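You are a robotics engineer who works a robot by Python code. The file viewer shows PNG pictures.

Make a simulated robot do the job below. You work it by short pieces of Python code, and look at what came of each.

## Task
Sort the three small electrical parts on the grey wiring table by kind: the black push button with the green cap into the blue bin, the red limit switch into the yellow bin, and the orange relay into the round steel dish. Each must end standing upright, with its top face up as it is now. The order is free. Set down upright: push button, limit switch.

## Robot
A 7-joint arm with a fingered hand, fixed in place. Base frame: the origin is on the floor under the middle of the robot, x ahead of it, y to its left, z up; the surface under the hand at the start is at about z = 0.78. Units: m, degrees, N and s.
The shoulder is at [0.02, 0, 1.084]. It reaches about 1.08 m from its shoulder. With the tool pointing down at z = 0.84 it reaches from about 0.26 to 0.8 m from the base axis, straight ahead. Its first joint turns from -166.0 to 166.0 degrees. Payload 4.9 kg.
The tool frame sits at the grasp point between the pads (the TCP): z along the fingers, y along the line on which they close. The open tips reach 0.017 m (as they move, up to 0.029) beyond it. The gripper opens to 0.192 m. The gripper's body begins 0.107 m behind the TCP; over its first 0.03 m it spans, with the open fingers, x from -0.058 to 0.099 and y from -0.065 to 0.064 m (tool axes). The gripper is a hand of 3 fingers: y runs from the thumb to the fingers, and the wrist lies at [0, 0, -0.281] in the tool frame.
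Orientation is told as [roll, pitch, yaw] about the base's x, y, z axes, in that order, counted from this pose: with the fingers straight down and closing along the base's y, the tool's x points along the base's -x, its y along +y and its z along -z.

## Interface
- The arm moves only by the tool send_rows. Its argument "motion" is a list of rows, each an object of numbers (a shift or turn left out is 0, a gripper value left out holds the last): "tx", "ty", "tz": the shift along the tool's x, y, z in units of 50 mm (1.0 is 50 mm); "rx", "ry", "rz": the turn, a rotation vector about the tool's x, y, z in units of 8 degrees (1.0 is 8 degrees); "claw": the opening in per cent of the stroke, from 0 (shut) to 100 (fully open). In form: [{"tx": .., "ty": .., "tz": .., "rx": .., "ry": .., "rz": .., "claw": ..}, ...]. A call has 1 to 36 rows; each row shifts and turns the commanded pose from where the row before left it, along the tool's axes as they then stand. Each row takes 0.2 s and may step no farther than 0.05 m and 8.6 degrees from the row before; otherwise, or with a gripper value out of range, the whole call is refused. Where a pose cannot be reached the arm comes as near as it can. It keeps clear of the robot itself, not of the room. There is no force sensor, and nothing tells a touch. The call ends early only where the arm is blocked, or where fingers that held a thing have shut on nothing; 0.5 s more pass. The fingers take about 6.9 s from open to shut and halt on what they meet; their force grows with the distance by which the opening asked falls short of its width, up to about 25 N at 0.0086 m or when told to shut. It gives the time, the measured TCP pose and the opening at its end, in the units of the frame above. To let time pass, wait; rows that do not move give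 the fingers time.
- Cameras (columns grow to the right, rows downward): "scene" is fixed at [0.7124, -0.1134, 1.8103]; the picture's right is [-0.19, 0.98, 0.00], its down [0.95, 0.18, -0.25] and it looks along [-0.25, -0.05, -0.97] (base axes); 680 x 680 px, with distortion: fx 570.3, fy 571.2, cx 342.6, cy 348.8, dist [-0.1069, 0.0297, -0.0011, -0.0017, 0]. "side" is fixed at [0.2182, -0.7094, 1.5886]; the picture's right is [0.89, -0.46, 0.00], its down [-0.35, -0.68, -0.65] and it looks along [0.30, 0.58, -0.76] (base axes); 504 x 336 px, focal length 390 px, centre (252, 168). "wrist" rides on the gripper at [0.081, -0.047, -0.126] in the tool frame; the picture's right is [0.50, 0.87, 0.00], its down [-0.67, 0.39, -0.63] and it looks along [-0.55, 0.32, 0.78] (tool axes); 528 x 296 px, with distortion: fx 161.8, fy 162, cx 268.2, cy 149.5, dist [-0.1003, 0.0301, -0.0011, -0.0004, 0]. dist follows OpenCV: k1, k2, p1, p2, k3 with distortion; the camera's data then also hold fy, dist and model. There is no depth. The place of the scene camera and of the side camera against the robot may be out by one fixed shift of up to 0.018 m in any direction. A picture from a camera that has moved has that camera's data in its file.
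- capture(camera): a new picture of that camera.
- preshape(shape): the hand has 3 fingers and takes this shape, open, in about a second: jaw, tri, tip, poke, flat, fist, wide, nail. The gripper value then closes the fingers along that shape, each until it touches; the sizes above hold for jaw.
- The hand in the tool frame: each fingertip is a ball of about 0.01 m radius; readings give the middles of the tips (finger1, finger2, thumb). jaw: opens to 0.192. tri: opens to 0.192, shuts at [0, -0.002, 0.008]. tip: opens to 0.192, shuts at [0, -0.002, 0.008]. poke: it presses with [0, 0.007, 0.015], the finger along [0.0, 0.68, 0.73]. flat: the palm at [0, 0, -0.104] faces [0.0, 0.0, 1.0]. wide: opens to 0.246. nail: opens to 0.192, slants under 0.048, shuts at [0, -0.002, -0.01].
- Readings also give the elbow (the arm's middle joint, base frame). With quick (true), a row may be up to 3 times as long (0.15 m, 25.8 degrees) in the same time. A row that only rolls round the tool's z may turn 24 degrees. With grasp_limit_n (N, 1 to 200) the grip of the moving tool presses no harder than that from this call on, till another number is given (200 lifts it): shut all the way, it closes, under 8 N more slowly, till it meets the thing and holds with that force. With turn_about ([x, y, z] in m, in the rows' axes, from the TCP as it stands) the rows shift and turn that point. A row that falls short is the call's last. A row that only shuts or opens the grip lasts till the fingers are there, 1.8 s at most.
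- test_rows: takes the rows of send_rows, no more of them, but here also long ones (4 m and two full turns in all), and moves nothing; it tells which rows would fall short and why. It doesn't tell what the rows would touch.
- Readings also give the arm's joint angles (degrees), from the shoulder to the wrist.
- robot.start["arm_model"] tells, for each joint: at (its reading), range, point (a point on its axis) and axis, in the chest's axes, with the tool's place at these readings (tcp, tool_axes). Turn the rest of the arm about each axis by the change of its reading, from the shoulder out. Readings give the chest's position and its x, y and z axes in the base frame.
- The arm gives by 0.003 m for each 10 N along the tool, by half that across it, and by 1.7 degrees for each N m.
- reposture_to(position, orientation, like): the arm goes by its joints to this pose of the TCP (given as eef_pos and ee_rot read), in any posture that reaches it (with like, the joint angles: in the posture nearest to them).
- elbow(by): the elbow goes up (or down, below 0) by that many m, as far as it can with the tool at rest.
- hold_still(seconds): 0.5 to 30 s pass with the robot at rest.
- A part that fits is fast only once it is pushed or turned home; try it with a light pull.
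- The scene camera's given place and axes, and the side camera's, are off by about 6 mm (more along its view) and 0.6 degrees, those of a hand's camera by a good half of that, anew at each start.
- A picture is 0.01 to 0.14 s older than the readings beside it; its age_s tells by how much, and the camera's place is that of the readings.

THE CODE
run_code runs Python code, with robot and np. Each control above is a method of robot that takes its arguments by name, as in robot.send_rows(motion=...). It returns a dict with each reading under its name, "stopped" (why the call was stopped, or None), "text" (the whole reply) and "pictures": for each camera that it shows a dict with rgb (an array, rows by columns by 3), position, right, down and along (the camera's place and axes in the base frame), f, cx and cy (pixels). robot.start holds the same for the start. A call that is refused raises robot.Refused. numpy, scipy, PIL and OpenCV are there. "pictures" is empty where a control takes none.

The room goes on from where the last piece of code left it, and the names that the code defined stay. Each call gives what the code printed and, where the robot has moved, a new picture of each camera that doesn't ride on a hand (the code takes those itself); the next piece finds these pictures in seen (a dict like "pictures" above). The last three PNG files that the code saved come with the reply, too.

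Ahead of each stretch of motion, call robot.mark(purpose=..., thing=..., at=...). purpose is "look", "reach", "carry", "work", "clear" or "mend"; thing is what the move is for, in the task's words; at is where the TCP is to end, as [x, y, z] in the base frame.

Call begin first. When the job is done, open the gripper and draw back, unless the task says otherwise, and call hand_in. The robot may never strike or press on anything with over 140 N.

Request:
begin()

```text
The code runs in /workdir/runs/start0.
time_s: 0.0
eef_pos: [0.493, -0.1916, 1.081]
ee_rot: [0.0, -0.1, 0.0]
opening: 0.192
shape: jaw
fingertips: [[0.0908, 0.0528, 0.0078], [-0.0913, 0.0534, 0.0075], [0.0001, -0.1064, 0.0082]]
joint angles: [14.3, 3.3, 9.8, 91.9, 0.0, 75.0, -104.3]
elbow: [0.1078, -0.0228, 1.4319]
chest position: [0.0011, 0.0009, 1.0835]
chest axes: [[1.0, 0.0004, -0.0001], [-0.0004, 1.0, 0.0], [0.0001, 0.0, 1.0]]
at 0 s; pictures: scene, side
```

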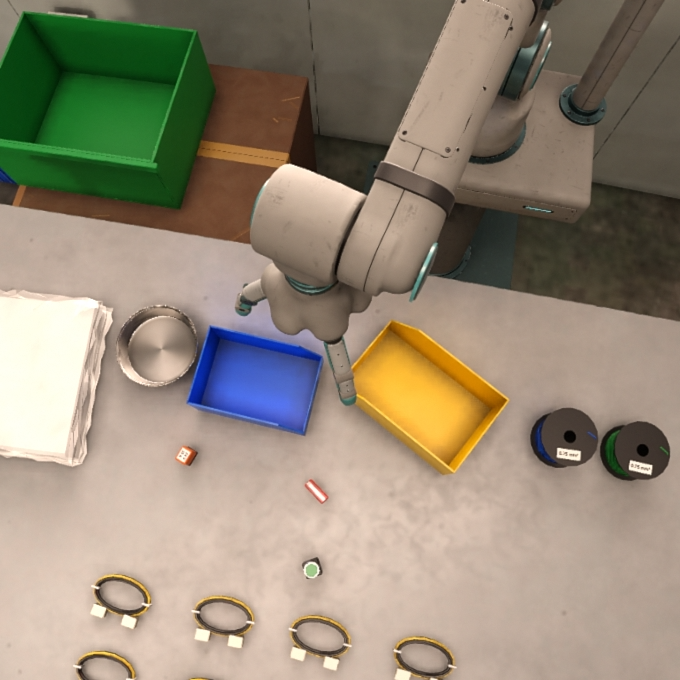

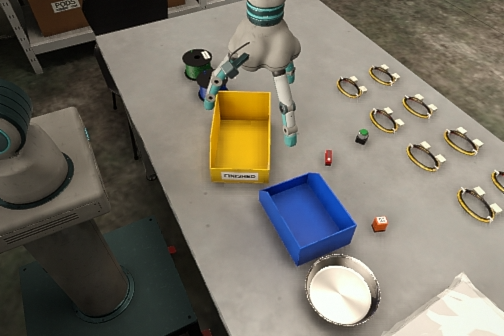

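```python
import cv2
from PIL import Image
S=robot.start
print({k:v for k,v in S.items() if k not in('pictures',)})
for k,p in S['pictures'].items():
    print(k,{a:(b if a!='rgb' else b.shape) for a,b in p.items()})
w=robot.capture(camera='wrist')
print({a:(b if a!='rgb' else b.shape) for a,b in w['pictures']['wrist'].items()})
W0=w['pictures']['wrist']
def crop(p,x0,y0,x1,y1,s,name):
    im=p['rgb'][y0:y1,x0:x1]
    im=cv2.resize(im,None,fx=s,fy=s,interpolation=cv2.INTER_CUBIC)
    Image.fromarray(im).save(name)
crop(W0,0,0,528,296,3,'w0.png')
crop(S['pictures']['scene'],160,420,360,600,5,'s0.png')
crop(S['pictures']['side'],300,110,420,250,7,'d0.png')
```

```text
{'stopped': None, 'text': 'time_s: 0.0\neef_pos: [0.493, -0.1916, 1.081]\nee_rot: [0.0, -0.1, 0.0]\nopening: 0.192\nshape: jaw\nfingertips: [[0.0908, 0.0528, 0.0078], [-0.0913, 0.0534, 0.0075], [0.0001, -0.1064, 0.0082]]\njoint angles: [14.3, 3.3, 9.8, 91.9, 0.0, 75.0, -104.3]\nelbow: [0.1078, -0.0228, 1.4319]\nchest position: [0.0011, 0.0009, 1.0835]\nchest axes: [[1.0, 0.0004, -0.0001], [-0.0004, 1.0, 0.0], [0.0001, 0.0, 1.0]]', 'time_s': 0.0, 'eef_pos': [0.493, -0.1916, 1.081], 'ee_rot': [0.0, -0.1, 0.0], 'opening': 0.192, 'shape': 'jaw', 'fingertips': [[0.0908, 0.0528, 0.0078], [-0.0913, 0.0534, 0.0075], [0.0001, -0.1064, 0.0082]], 'joint angles': [14.3, 3.3, 9.8, 91.9, 0.0, 75.0, -104.3], 'elbow': [0.1078, -0.0228, 1.4319], 'chest position': [0.0011, 0.0009, 1.0835], 'chest axes': [[1.0, 0.0004, -0.0001], [-0.0004, 1.0, 0.0], [0.0001, 0.0, 1.0]], 'arm_model': {'at': [14.33, 3.29, 9.81, 91.86, -0.01, 75.04, -104.35], 'range': [[-164.0, 164.0], [-84.0, 118.0], [-26.0, 95.0], [2.0, 147.0], [-164.0, 164.0], [-115.0, 115.0], [-172.0, 172.0]], 'point': [[0.02, 0.0, -0.1732], [0.0199, 0.0, 0.0002], [0.03, -0.0026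, 0.1808], [0.1071, -0.0223, 0.348], [0.2431, -0.057, 0.3515], [0.4944, -0.1916, 0.2776], [0.4944, -0.1916, 0.2076]], 'axis': [[0.0001, 0.0, -1.0], [0.2475, 0.9689, 0.0], [0.2475, 0.9689, 0.0], [0.2475, 0.9689, 0.0], [0.9361, -0.2391, -0.258], [0.2474, 0.9689, -0.0001], [0.0002, -0.0001, -1.0]], 'slides': [False, False, False, False, False, False, False], 'tcp': [0.4945, -0.1916, -0.0036], 'tool_axes': [[-1.0, -0.0004, -0.0002], [-0.0004, 1.0, -0.0001], [0.0002, -0.0001, -1.0]]}}
scene {'position': array([ 0.7124, -0.1134,  1.8103]), 'right': array([-0.1885,  0.9821,  0.    ]), 'down': array([ 0.9509,  0.1825, -0.2499]), 'along': array([-0.2454, -0.0471, -0.9683]), 'f': 570.3, 'cx': 342.6, 'cy': 348.8, 'fy': 571.2, 'dist': array([-0.1069,  0.0297, -0.0011, -0.0017,  0.    ]), 'model': 'radial', 'age_s': 0.055, 'rgb': (680, 680, 3)}
wrist {'position': array([ 0.4136, -0.2386,  1.2048]), 'right': array([-4.998e-01,  8.661e-01,  4.000e-04]), 'down': array([0.6721, 0.3876, 0.6308]), 'along': array([ 0.5462,  0.3156, -0.7759]), 'f': 161.8, 'cx': 268.2, 'cy': 149.5, 'fy': 162.0, 'dist': array([-0.1003,  0.0301, -0.0011, -0.0004,  0.    ]), 'model': 'radial', 'age_s': 0.047, 'rgb': (296, 528, 3)}
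side {'position': array([ 0.2182, -0.7094,  1.5886]), 'right': array([ 0.889 , -0.4579,  0.    ]), 'down': array([-0.3491, -0.6778, -0.6471]), 'along': array([ 0.2963,  0.5753, -0.7624]), 'f': 390.0, 'cx': 252.0, 'cy': 168.0, 'age_s': 0.041, 'rgb': (336, 504, 3)}
{'position': array([ 0.4136, -0.2386,  1.2048]), 'right': array([-4.998e-01,  8.661e-01,  4.000e-04]), 'down': array([0.6721, 0.3876, 0.6308]), 'along': array([ 0.5462,  0.3156, -0.7759]), 'f': 161.8, 'cx': 268.2, 'cy': 149.5, 'fy': 162.0, 'dist': array([-0.1003,  0.0301, -0.0011, -0.0004,  0.    ]), 'model': 'radial', 'age_s': 0.047, 'rgb': (296, 528, 3)}
at 0 s; pictures: w0.png, s0.png, d0.png
```

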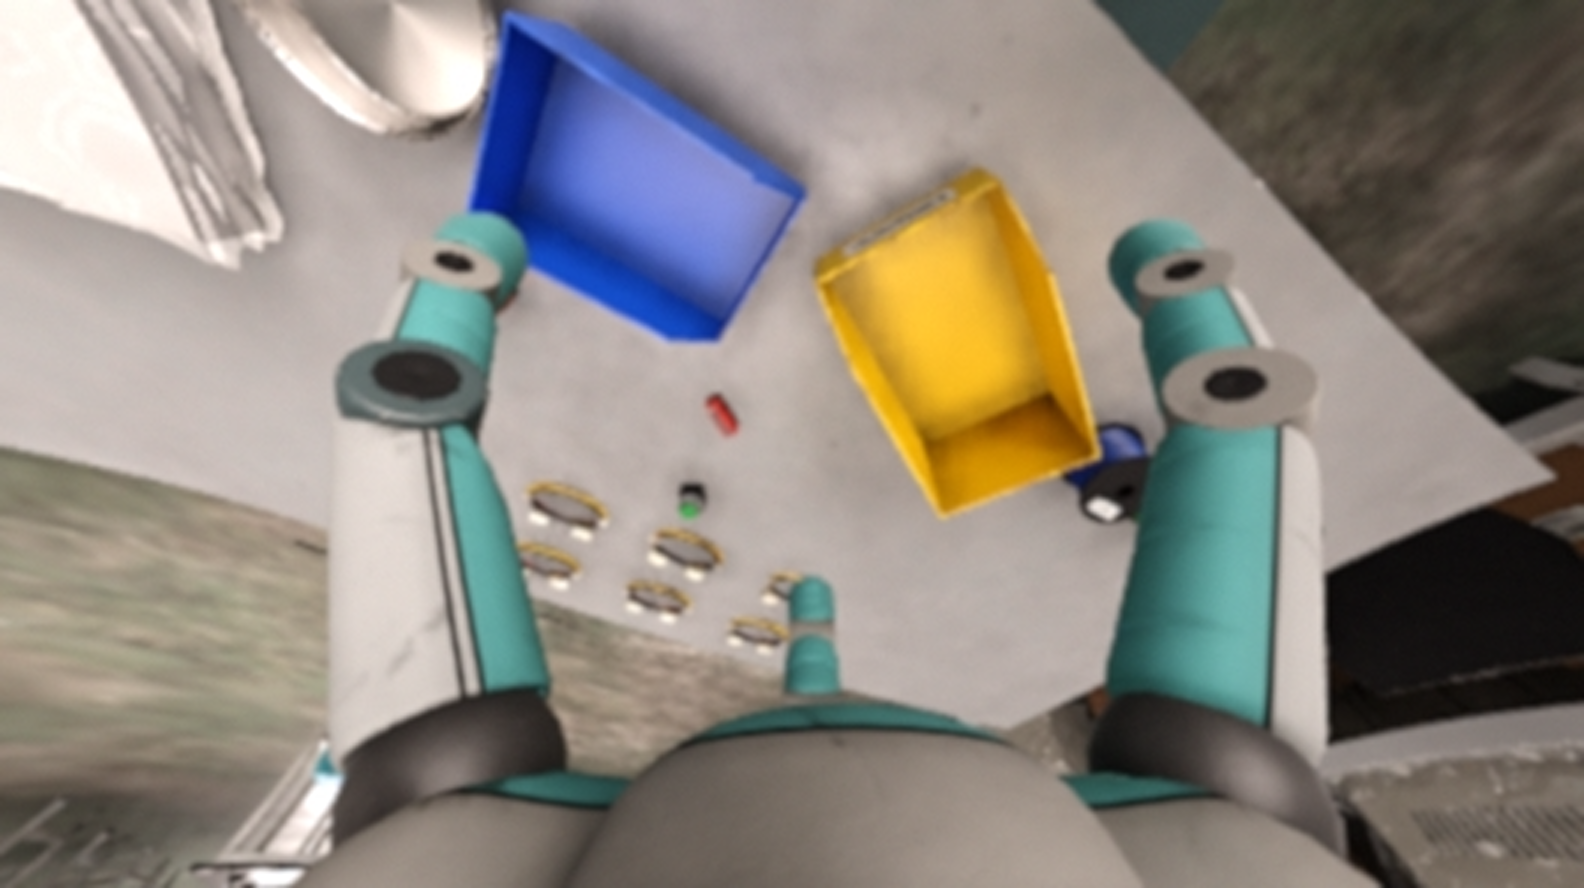

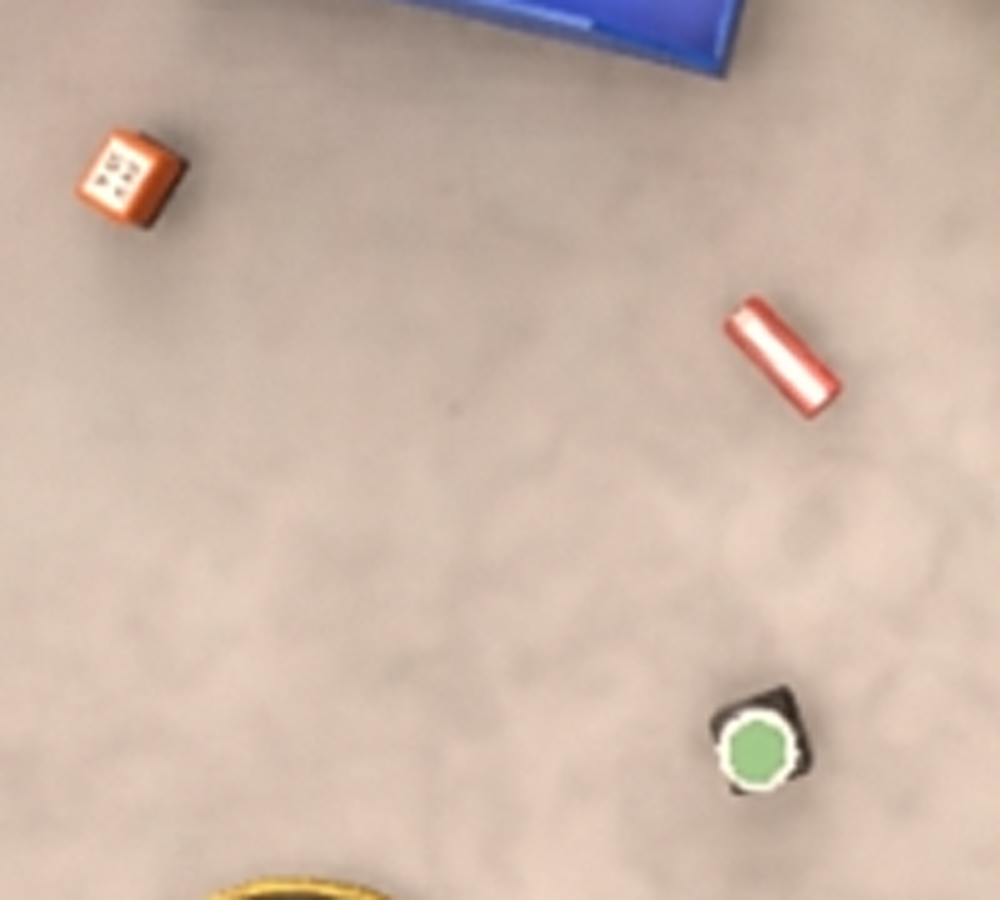

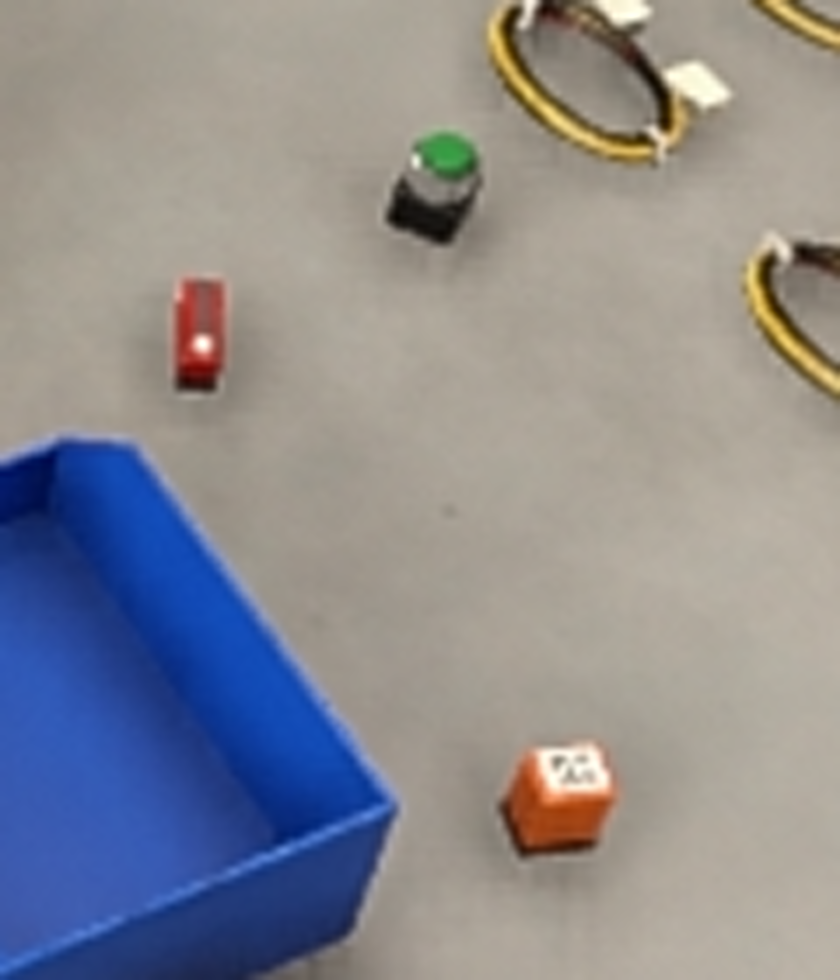

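```python
SC=S['pictures']['scene']; SD=S['pictures']['side']
def K(p): return np.array([[p['f'],0,p['cx']],[0,p.get('fy',p['f']),p['cy']],[0,0,1.]])
def D(p): return np.array(p.get('dist',np.zeros(5)),float)
def Rc(p): 
    M=np.array([p['right'],p['down'],p['along']],float)
    u,s,vt=np.linalg.svd(M); return u@vt
def ray(p,uv):
    n=cv2.undistortPointsIter(np.array([[uv]],float),K(p),D(p),None,None,(cv2.TERM_CRITERIA_COUNT|cv2.TERM_CRITERIA_EPS,100,1e-9))[0,0]
    d=Rc(p).T@np.array([n[0],n[1],1.]); return np.array(p['position'],float),d/np.linalg.norm(d)
def onz(p,uv,z):
    o,d=ray(p,uv); return o+d*(z-o[2])/d[2]
def proj(p,X):
    X=np.atleast_2d(np.array(X,float)); c=(X-np.array(p['position']))@Rc(p).T
    uv,_=cv2.projectPoints(c,np.zeros(3),np.zeros(3),K(p),D(p)); return uv[:,0]
def tri(obs):
    A=np.zeros((3,3));b=np.zeros(3)
    for p,uv in obs:
        o,d=ray(p,uv);M=np.eye(3)-np.outer(d,d);A+=M;b+=M@o
    X=np.linalg.solve(A,b)
    return X,[np.round(proj(p,X)[0]-np.array(uv),2) for p,uv in obs]
def gcrop(p,x0,y0,x1,y1,s,name,step=10,pts=None):
    im=cv2.resize(np.ascontiguousarray(p['rgb'][y0:y1,x0:x1]),None,fx=s,fy=s,interpolation=cv2.INTER_CUBIC)
    for x in range((x0//step+1)*step,x1,step):
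        X=int((x-x0+.5)*s); cv2.line(im,(X,0),(X,8),(255,0,255),1); cv2.putText(im,str(x),(X-12,20),0,0.4,(255,0,255),1)
    for y in range((y0//step+1)*step,y1,step):
        Y=int((y-y0+.5)*s); cv2.line(im,(0,Y),(8,Y),(255,0,255),1); cv2.putText(im,str(y),(10,Y+4),0,0.4,(255,0,255),1)
    if pts is not None:
        for u,v in pts:
            cv2.circle(im,(int((u-x0+.5)*s),int((v-y0+.5)*s)),2,(255,0,255),-1)
    Image.fromarray(im).save(name)
np.set_printoptions(precision=4,suppress=True)
gcrop(SC,100,270,370,450,5,'a.png')
gcrop(SC,320,300,520,490,5,'b.png')
gcrop(SD,190,70,400,336,5,'c.png')
```

```text
at 0 s; pictures: a.png, b.png, c.png
```

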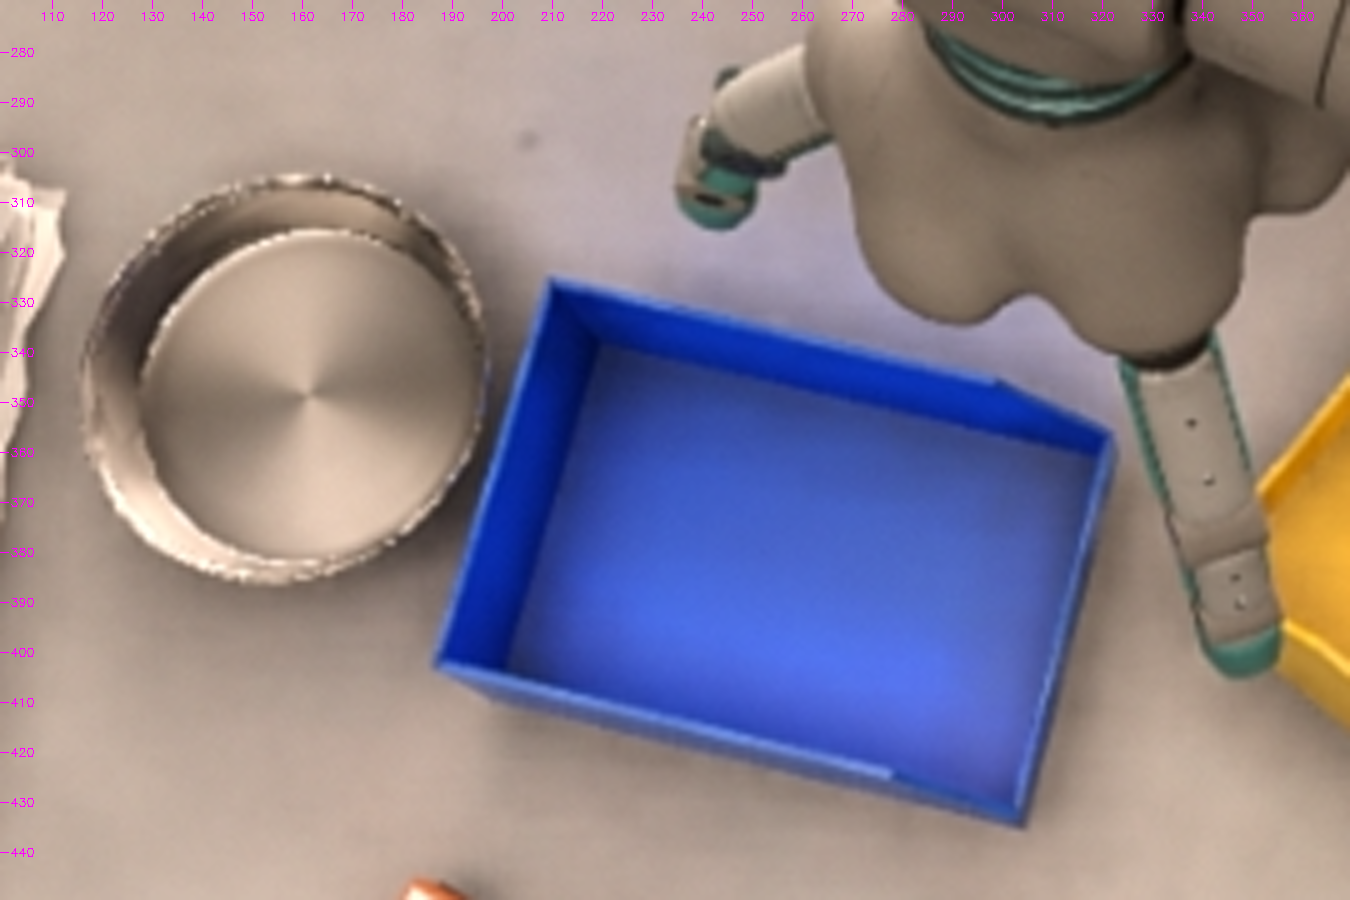

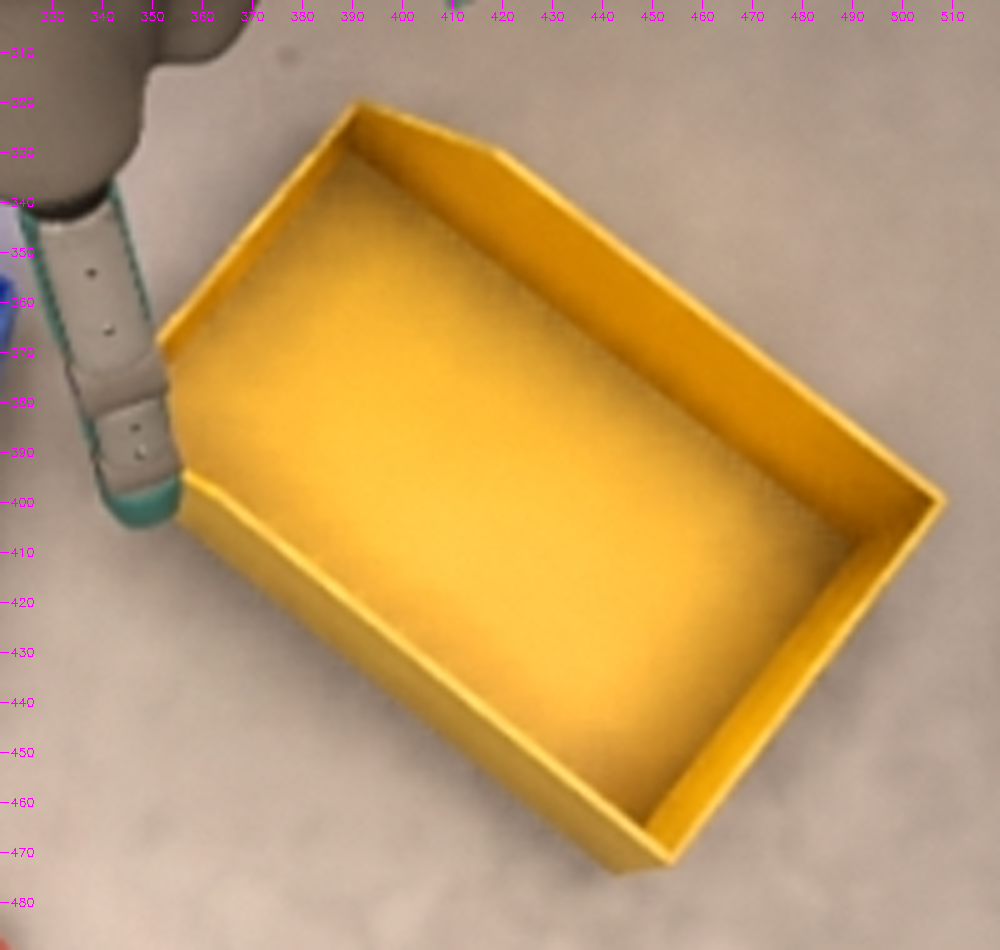

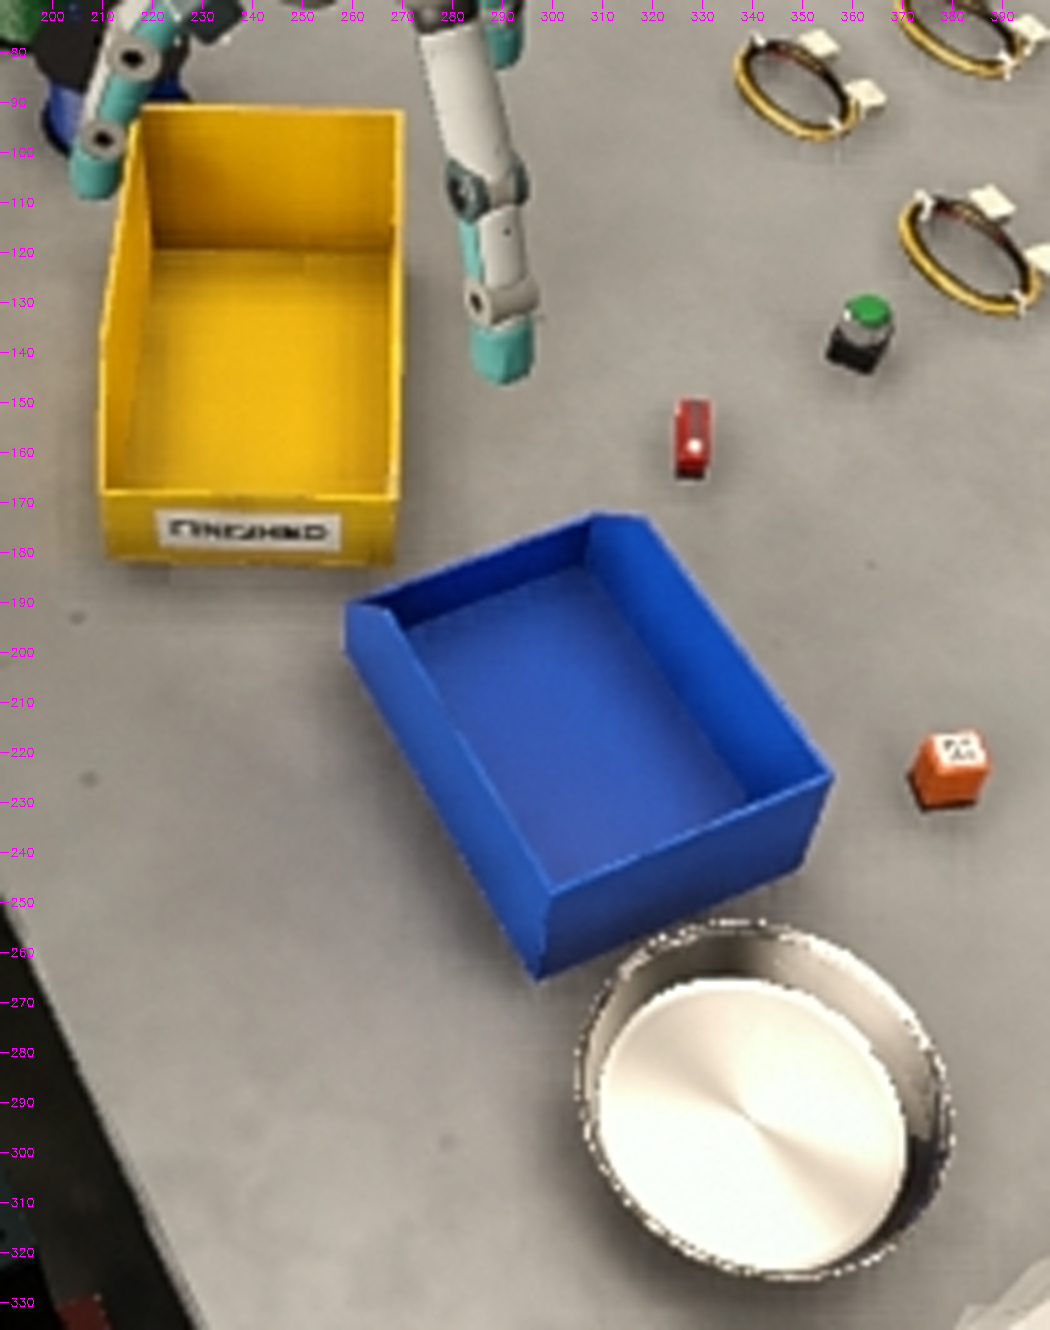

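```python
from scipy.spatial.transform import Rotation as Rot
from scipy.optimize import least_squares
cv=lambda x0,y0,s:(lambda X,Y:(x0+X/s-.5,y0+Y/s-.5))
a=cv(100,270,5);b=cv(320,300,5);c=cv(190,70,5);w=cv(0,0,3);s0=cv(160,420,5);d0=cv(300,110,7)
R0=np.diag([-1.,1,-1])
def Rtool(rpy): return Rot.from_euler('xyz',rpy,degrees=True).as_matrix()@R0
cams={'sc':SC,'sd':SD,'w0':W0}
F={
'B1':{'sc':a(552,279),'sd':c(551,895),'w0':w(507,13)},
'B2':{'sc':a(436,665),'sd':c(832,775)},
'B3':{'sc':a(1113,434),'sd':c(346,603),'w0':w(805,193)},
'B4':{'sc':a(1022,815),'sd':c(597,513),'w0':w(719,339)},
'B5':{'sc':a(999,381),'sd':c(388,609),'w0':w(752,178)},
'B6':{'sc':a(892,775),'sd':c(643,519),'w0':w(670,339)},
'Y1':{'sc':b(361,101),'sd':c(102,494),'w0':w(997,182)},
'Y2':{'sc':b(944,499),'w0':w(1098,459)},
'Y3':{'sc':b(671,863),'sd':c(403,112),'w0':w(944,516)},
'Y4':{'sd':c(398,499),'w0':w(817,279)},
'Y5':{'sc':b(499,151),'sd':c(102,340),'w0':w(1052,275)},
'dish':{'sc':a(308,398),'sd':c(749,1120),'w0':w(421,33)},
'cap':{'sc':s0(757,750),'sd':d0(446,153),'w0':w(688,510)},
'relay':{'sc':s0(116,175),'sd':d0(573,769)},
'sp1':{'sc':a(527,140),'sd':c(446,1141)},
'sp2':{'sc':b(288,55),'sd':c(77,617),'w0':w(975,107)},
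'sp3':{'sc':s0(455,408),'sd':d0(449,511)},
}
for k,o in F.items():
    print(k,*tri([(cams[n],uv) for n,uv in o.items()]))
tips=np.array(S['eef_pos'])+np.array(S['fingertips'])@Rtool(S['ee_rot']).T
print(tips); print(proj(SC,tips),proj(SD,tips),proj(W0,tips)*3+1.5)
print(a(716,192),a(1240,640),c(96,175),c(503,355),c(503,47))
```

```text
B1 [ 0.477  -0.3982  0.8622] [array([-2.33,  1.12]), array([-5.5 ,  0.83]), array([-1.85,  4.82])]
B2 [ 0.6195 -0.4048  0.8657] [array([-3.91,  2.53]), array([-3.63, -0.57])]
B3 [ 0.4852 -0.2008  0.8243] [array([-3.67,  0.6 ]), array([-4.86,  1.04]), array([-1.11,  4.62])]
B4 [ 0.6258 -0.2062  0.8183] [array([-4.46,  2.11]), array([-5.3 ,  1.79]), array([-0.46,  3.54])]
B5 [ 0.4856 -0.2393  0.8665] [array([-4.01,  1.46]), array([-5.35,  0.66]), array([-1.18,  4.26])]
B6 [ 0.6238 -0.2455  0.8575] [array([-2.93,  1.95]), array([-4.92,  1.76]), array([-1.17,  3.25])]
Y1 [ 0.404  -0.0923  0.8412] [array([-4.75,  2.49]), array([-4.62, -0.11]), array([-0.48,  3.02])]
Y2 [0.5144 0.125  0.886 ] [array([-1.54,  1.7 ]), array([ 1.54, -0.21])]
Y3 [0.6513 0.0499 0.8866] [array([-3.6 ,  3.63]), array([-4.85,  1.12]), array([-1.17,  2.27])]
Y4 [ 0.5318 -0.1697  0.8438] [array([-4.37,  1.4 ]), array([-3.46,  3.76])]
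Y5 [ 0.4294 -0.0443  0.8953] [array([-4.26,  2.44]), array([-4.66,  0.08]), array([-1.23,  3.15])]
dish [ 0.5252 -0.4939  0.7836] [array([0.73, 4.51]), array([-5.28,  0.46]), array([-5.9, -1.7])]
cap [ 0.8483 -0.1483  0.8113] [array([-4.33,  2.73]), array([-3.89,  2.2 ]), array([0.23, 2.22])]
relay [ 0.7044 -0.4026  0.8225] [array([-3.99,  2.5 ]), array([-3.56, -0.47])]
sp1 [ 0.4098 -0.4442  0.7893] [array([-3.09,  2.32]), array([-3.42, -0.8 ])]
sp2 [ 0.3736 -0.1208  0.7909] [array([-4.41,  1.63]), array([-4.49, -0.14]), array([-0.77,  3.51])]
sp3 [ 0.7601 -0.276   0.7854] [array([-4.3 ,  3.01]), array([-3.54, -0.45])]
[[ 0.4022 -0.1388  1.073 ]
 [ 0.5843 -0.1382  1.0737]
 [ 0.4929 -0.298   1.0728]]
[[366.6865 265.6868]
 [342.4324 392.9875]
 [240.1543 306.1767]] [[202.8975 109.0049]
 [282.0519  82.5712]
 [282.6205 145.5394]] [[1137.3929  261.9107]
 [ 809.4208  600.4686]
 [ 476.1789  257.687 ]]
(242.7, 307.9) (347.5, 397.5) (208.7, 104.5) (290.1, 140.5) (290.1, 78.9)
at 0 s; pictures: none, as the robot has not moved
```

```python
def adj(p,dp,dr):
    q=dict(p); M=Rot.from_rotvec(dr).as_matrix(); R=Rc(p)@M.T
    q['position']=np.array(p['position'])+dp; q['right'],q['down'],q['along']=R; return q
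def adjw(p,dp,dr):
    R=Rc(p); return adj(p,R.T@dp,R.T@dr)
KN=[('sc',tips[2],a(716,192)),('sc',tips[1],a(1240,640)),('sd',tips[0],c(96,175)),('sd',tips[2],c(503,356)),('sd',tips[1],c(503,47))]
def getcam(n,x):
    if n=='sc': return adj(SC,x[0:3],x[3:6])
    if n=='sd': return adj(SD,x[6:9],x[9:12])
    return adjw(cams[n],x[12:15],x[15:18])
TAB=['sp1','sp2','sp3']
def BA(skip=('dish',),verbose=True):
    names=[k for k in F if k not in skip]
    X0=np.array([tri([(cams[n],uv) for n,uv in F[k].items()])[0] for k in names])
    def res(x):
        C={n:getcam(n,x) for n in cams}; r=[]
        P=x[19:].reshape(-1,3)
        for k,X in zip(names,P):
            for n,uv in F[k].items(): r+=list((proj(C[n],X)[0]-uv)/0.5)
            if k in TAB: r.append((X[2]-x[18])/0.0005)
        for n,X,uv in KN: r+=list((proj(C[n],X)[0]-uv)/0.9)
        r+=list(x[0:3]/0.011)+list(x[3:6]/0.008)+list(x[6:9]/0.011)+list(x[9:12]/0.008)+list(x[12:15]/0.003)+list(x[15:18]/0.006)+[(x[18]-0.78)/0.006]
        return np.array(r)
    x0=np.r_[np.zeros(18),0.78,X0.ravel()]
    s=least_squares(res,x0,loss='soft_l1',x_scale=0.01)
    x=s.x; cov=np.linalg.inv(s.jac.T@s.jac); sd=np.sqrt(np.diag(cov))
    C={n:getcam(n,x) for n in cams}
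    P=dict(zip(names,x[19:].reshape(-1,3)))
    if verbose:
        print(x[:18].reshape(-1,3),'table',x[18],sd[18])
        for i,k in enumerate(names): print(k,P[k],sd[19+3*i:22+3*i],{n:np.round(proj(C[n],P[k])[0]-uv,1).tolist() for n,uv in F[k].items()})
        for n,X,uv in KN: print(n,np.round(proj(C[n],X)[0]-uv,1))
    return x,C,P
x,C,P=BA()
gcrop(SC,296,472,338,510,24,'a.png',5)
gcrop(SC,294,550,330,586,24,'b.png',5)
gcrop(SC,168,438,204,474,24,'c.png',5)
```

```text
[[-0.0094 -0.0044 -0.0163]
 [-0.0057 -0.0044 -0.0031]
 [-0.0083 -0.0006 -0.0071]
 [ 0.003   0.0066  0.0068]
 [-0.0008  0.0002 -0.0011]
 [-0.0014  0.0011 -0.0057]] table 0.7813581840657978 0.0038100420220120576
B1 [ 0.4714 -0.4001  0.8585] [0.0017 0.0019 0.0031] {'sc': [0.0, 0.2], 'sd': [-0.0, -0.1], 'w0': [-0.0, -0.1]}
B2 [ 0.6089 -0.4062  0.8595] [0.0019 0.002  0.0032] {'sc': [-0.1, 0.0], 'sd': [-0.1, -0.0]}
B3 [ 0.4794 -0.2029  0.8192] [0.0018 0.0018 0.0043] {'sc': [0.1, -0.5], 'sd': [0.2, 0.5], 'w0': [0.0, 1.1]}
B4 [ 0.6174 -0.2085  0.8194] [0.0019 0.0019 0.0038] {'sc': [-0.6, 0.1], 'sd': [-0.7, 0.1], 'w0': [0.3, 0.4]}
B5 [ 0.4795 -0.2415  0.8621] [0.0015 0.0016 0.0031] {'sc': [-0.5, 0.1], 'sd': [-0.3, -0.0], 'w0': [0.3, 0.1]}
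B6 [ 0.6156 -0.248   0.8589] [0.0017 0.0016 0.0032] {'sc': [0.3, 0.0], 'sd': [-0.0, -0.0], 'w0': [-0.7, -0.1]}
Y1 [ 0.3974 -0.0942  0.8345] [0.002  0.0023 0.0039] {'sc': [-0.2, 0.6], 'sd': [0.1, -0.3], 'w0': [0.5, -0.7]}
Y2 [0.5128 0.1108 0.8959] [0.0022 0.0034 0.0038] {'sc': [-0.1, 0.1], 'w0': [0.2, -0.0]}
Y3 [0.6411 0.0418 0.8896] [0.0022 0.0028 0.0036] {'sc': [0.1, -0.1], 'sd': [-0.2, -0.2], 'w0': [-1.0, -0.1]}
Y4 [ 0.5243 -0.167   0.837 ] [0.0028 0.0029 0.0055] {'sd': [-0.9, 0.2], 'w0': [-0.3, 0.4]}
Y5 [ 0.423  -0.0473  0.8915] [0.0018 0.0023 0.0036] {'sc': [0.3, -0.1], 'sd': [0.2, -0.6], 'w0': [-0.4, -0.7]}
cap [ 0.8346 -0.1519  0.8169] [0.0033 0.0022 0.0043] {'sc': [-0.0, -0.1], 'sd': [0.3, 0.1], 'w0': [0.4, 0.1]}
relay [ 0.693  -0.4041  0.8172] [0.0023 0.0023 0.0038] {'sc': [0.0, -0.0], 'sd': [0.0, 0.0]}
sp1 [ 0.4004 -0.446   0.7814] [0.0022 0.0024 0.0038] {'sc': [0.1, -0.1], 'sd': [0.2, 0.0]}
sp2 [ 0.3668 -0.1224  0.7814] [0.0021 0.0023 0.0038] {'sc': [0.0, 0.0], 'sd': [0.2, 0.3], 'w0': [0.2, 0.1]}
sp3 [ 0.7477 -0.2785  0.7813] [0.0028 0.0021 0.0038] {'sc': [-0.0, -0.0], 'sd': [0.0, -0.1]}
sc [-0.1  0.1]
sc [ 0.3 -0.9]
sd [1.6 0.2]
sd [0.5 0.3]
sd [-0.7 -0.5]
at 0 s; pictures: a.png, b.png, c.png
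```

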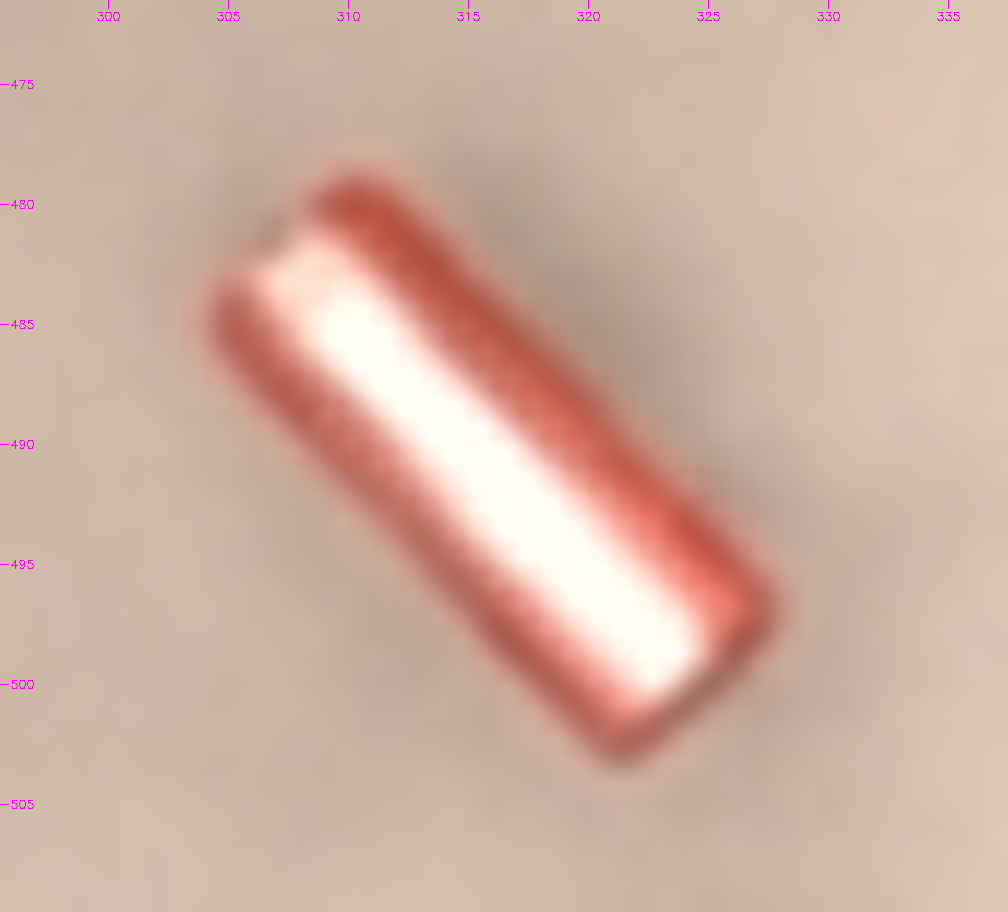

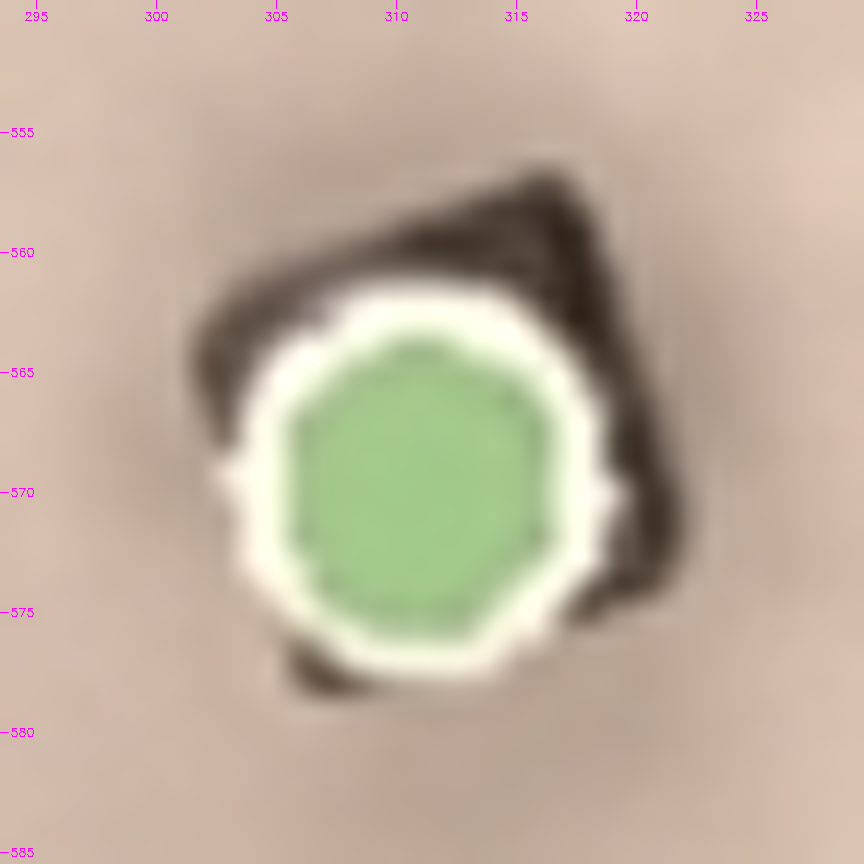

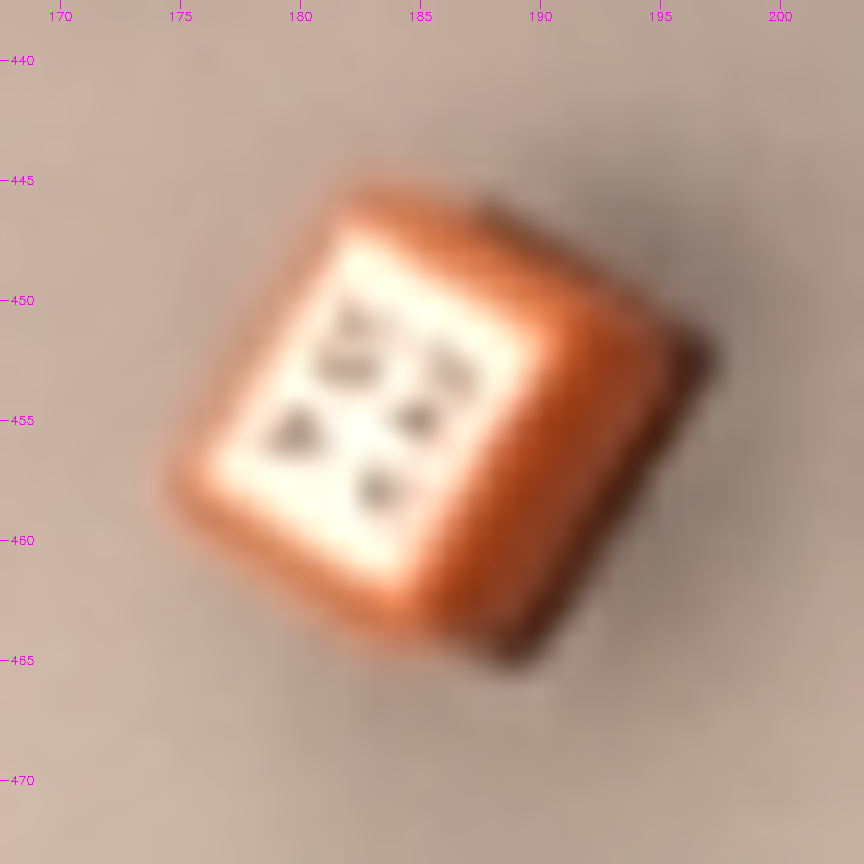

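```python
ZT=0.781
def quad(cam,f,pts,z):
    Q=np.array([onz(cam,f(*p),z) for p in pts]); print(' centre',Q.mean(0))
    for i in range(len(Q)):
        d=Q[(i+1)%len(Q)]-Q[i]; print('  ',Q[i],round(np.linalg.norm(d),4),round(np.degrees(np.arctan2(d[1],d[0])),1))
    return Q
sa=cv(296,472,24);sb=cv(294,550,24);sc_=cv(168,438,24)
SWp=[(358,158),(195,312),(622,778),(792,612)]
print('switch');quad(C['sc'],sa,SWp,0.80)
print('button');quad(C['sc'],sb,[(555,190),(188,335),(305,705),(683,585)],0.803)
print('relay');quad(C['sc'],sc_,[(352,160),(155,495),(420,655),(615,320)],0.817)
print('dish floor',onz(C['sc'],a(308,398),0.783),onz(C['sd'],c(749,1120),0.783))
rimS=[a(*p) for p in [(310,177),(400,208),(465,280),(488,370),(450,480),(380,548),(280,581),(180,558),(110,490),(84,380),(120,275),(210,200)]]
rimD=[c(*p) for p in [(740,921),(850,955),(925,1035),(952,1130),(920,1220),(800,1278),(690,1250),(605,1165),(578,1075),(610,975),(670,932)]]
def rr(v):
    return [np.linalg.norm(onz(C['sc'],u,v[2])[:2]-v[:2])-v[3] for u in rimS]+[np.linalg.norm(onz(C['sd'],u,v[2])[:2]-v[:2])-v[3] for u in rimD]
s=least_squares(rr,[.51,-.49,.83,.07]);print('rim',s.x,np.abs(s.fun).max())
flS=[a(*p) for p in [(310,229),(400,250),(210,265),(160,325),(142,400),(160,485),(230,548)]]
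flD=[c(*p) for p in [(740,979),(830,1010),(890,1080),(906,1150),(880,1225),(650,1005),(605,1070),(600,1120)]]
def rr(v):
    return [np.linalg.norm(onz(C['sc'],u,v[2])[:2]-v[:2])-v[3] for u in flS]+[np.linalg.norm(onz(C['sd'],u,v[2])[:2]-v[:2])-v[3] for u in flD]
s=least_squares(rr,[.51,-.49,.79,.07]);print('floor',s.x,np.abs(s.fun).max())
print('blue floor',onz(C['sc'],a(598,342),.784),onz(C['sc'],a(506,668),.784))
gcrop(SD,316,142,342,172,28,'a.png',5)
gcrop(SD,348,122,376,150,28,'b.png',5)
gcrop(SD,365,209,394,238,28,'c.png',5)
```

```text
switch
 centre [ 0.7089 -0.1693  0.8   ]
   [ 0.6896 -0.1828  0.8   ] 0.0158 -36.0
   [ 0.7024 -0.1921  0.8   ] 0.0446 54.1
   [ 0.7285 -0.156   0.8   ] 0.0166 144.6
   [ 0.715  -0.1464  0.8   ] 0.0444 -124.8
button
 centre [ 0.8347 -0.1517  0.803 ]
   [ 0.8157 -0.1468  0.803 ] 0.0272 -58.1
   [ 0.8301 -0.1699  0.803 ] 0.0261 29.5
   [ 0.8528 -0.1571  0.803 ] 0.0272 118.0
   [ 0.84  -0.133  0.803] 0.0279 -150.4
relay
 centre [ 0.6927 -0.4027  0.817 ]
   [ 0.6762 -0.4094  0.817 ] 0.0271 -17.6
   [ 0.702  -0.4176  0.817 ] 0.0227 71.6
   [ 0.7092 -0.396   0.817 ] 0.0269 162.5
   [ 0.6835 -0.3879  0.817 ] 0.0227 -108.9
dish floor [ 0.5137 -0.5018  0.783 ] [ 0.5177 -0.4964  0.783 ]
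rim [ 0.515  -0.498   0.8223  0.0741] 0.0015417581465136387
floor [ 0.5143 -0.4991  0.7948  0.0625] 0.0015836649833750188
blue floor [ 0.4731 -0.3999  0.784 ] [ 0.5975 -0.4041  0.784 ]
at 0 s; pictures: a.png, b.png, c.png
```

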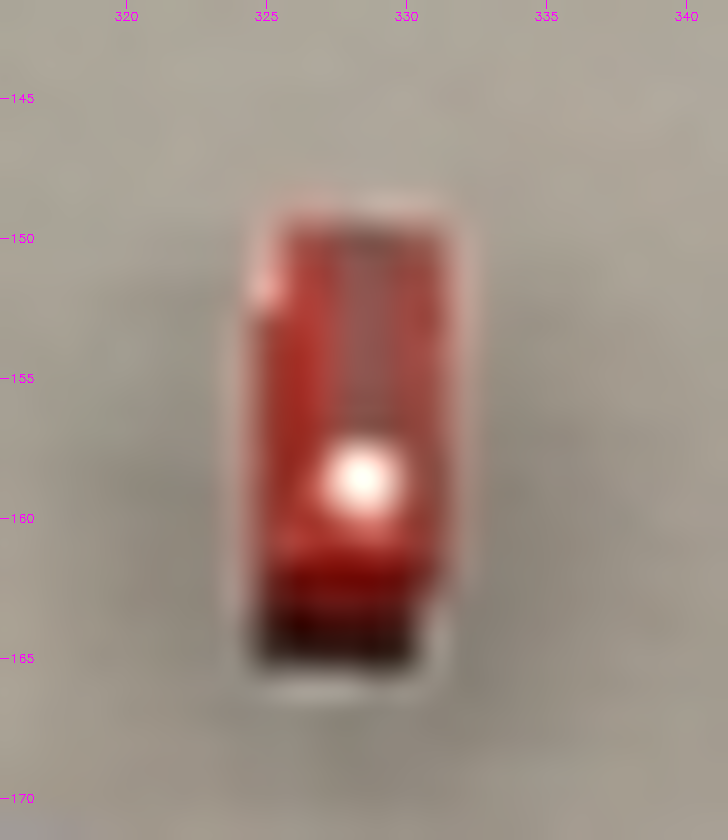

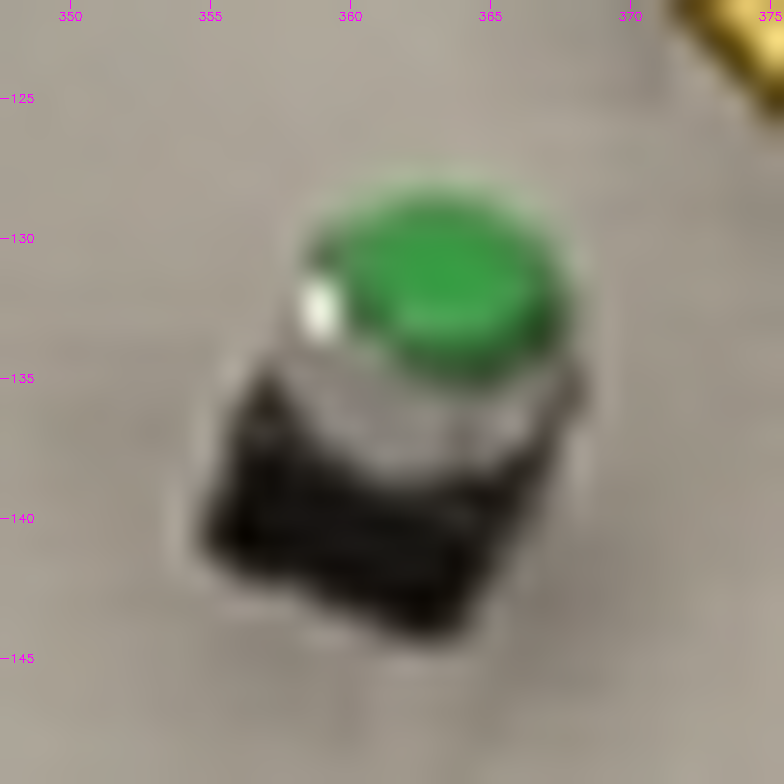

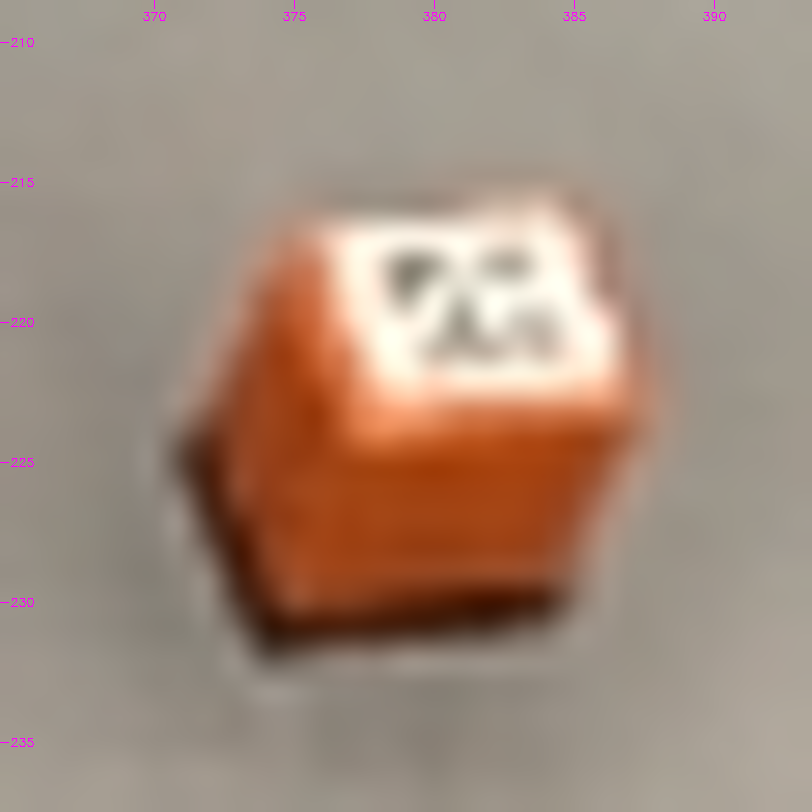

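```python
from scipy.spatial.transform import Slerp
from scipy.interpolate import CubicSpline
cmd={'p':np.array(S['eef_pos'],float),'R':Rtool([0,0,0]),'claw':100.}
def Ryaw(yaw,tilt=0,az=0):
    # tool leaning so that the fingers point toward azimuth az by tilt degrees
    ax=np.array([np.sin(np.radians(az)),-np.cos(np.radians(az)),0])
    return Rot.from_rotvec(ax*np.radians(tilt)).as_matrix()@Rtool([0,0,yaw])
def torows(poses,p=None,R=None):
    p=cmd['p'] if p is None else p; R=cmd['R'] if R is None else R; rows=[]
    for q,Q,cl in poses:
        t=R.T@(q-p)/0.05; r=np.degrees(Rot.from_matrix(R.T@Q).as_rotvec())/8
        row=dict(tx=float(t[0]),ty=float(t[1]),tz=float(t[2]),rx=float(r[0]),ry=float(r[1]),rz=float(r[2]))
        if cl is not None: row['claw']=float(cl)
        rows.append(row); p,R=q,Q
    return rows
def test(p,R):
    r=robot.test_rows(motion=torows([(np.array(p,float),R,None)])); return r['text']
print(test([.704,-.166,.805],Ryaw(54.5)))
for t in (0,5,8,10,12): print(t,test([.835,-.152,.815],Ryaw(29.5,t,-10)))
for t in (0,3,5): print(t,test([.694,-.399,.815],Ryaw(-17.6,t,-30)))
```

```text
every row is in reach
fingertips at the last pose, as now bent (base frame): [[0.61, -0.209, 0.796], [0.715, -0.061, 0.796], [0.792, -0.228, 0.796]]
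0 would fall short: row 1 (row 1: the arm is stretched; short by 0.05 m and 3.0 degrees; no clear posture reaches the last pose from here; it does with the tool turned by [15.0, -26.0, 0.0] degrees about the base axes)
fingertips at the last pose, as now bent (base frame): [[0.731, -0.151, 0.806], [0.89, -0.061, 0.806], [0.889, -0.244, 0.806]]
5 would fall short: row 1 (row 1: the arm is stretched; short by 0.02 m and 1.0 degrees; no clear posture reaches the last pose from here; it does with the tool turned by [-4.0, -14.0, 0.0] degrees about the base axes)
fingertips at the last pose, as now bent (base frame): [[0.732, -0.151, 0.797], [0.89, -0.061, 0.809], [0.889, -0.244, 0.812]]
8 every row is in reach
fingertips at the last pose, as now bent (base frame): [[0.733, -0.151, 0.792], [0.89, -0.061, 0.811], [0.889, -0.244, 0.816]]
10 every row is in reach
fingertips at the last pose, as now bent (base frame): [[0.734, -0.151, 0.788], [0.89, -0.061, 0.813], [0.889, -0.244, 0.818]]
12 every row is in reach
fingertips at the last pose, as now bent (base frame): [[0.735, -0.151, 0.785], [0.89, -0.061, 0.814], [0.889, -0.244, 0.82]]
0 every row is in reach
fingertips at the last pose, as now bent (base frame): [[0.625, -0.321, 0.806], [0.798, -0.376, 0.806], [0.664, -0.5, 0.806]]
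3 every row is in reach
fingertips at the last pose, as now bent (base frame): [[0.625, -0.321, 0.801], [0.799, -0.376, 0.81], [0.664, -0.5, 0.807]]
5 every row is in reach
fingertips at the last pose, as now bent (base frame): [[0.626, -0.322, 0.797], [0.799, -0.376, 0.813], [0.664, -0.5, 0.808]]
at 0 s; pictures: scene, side
```

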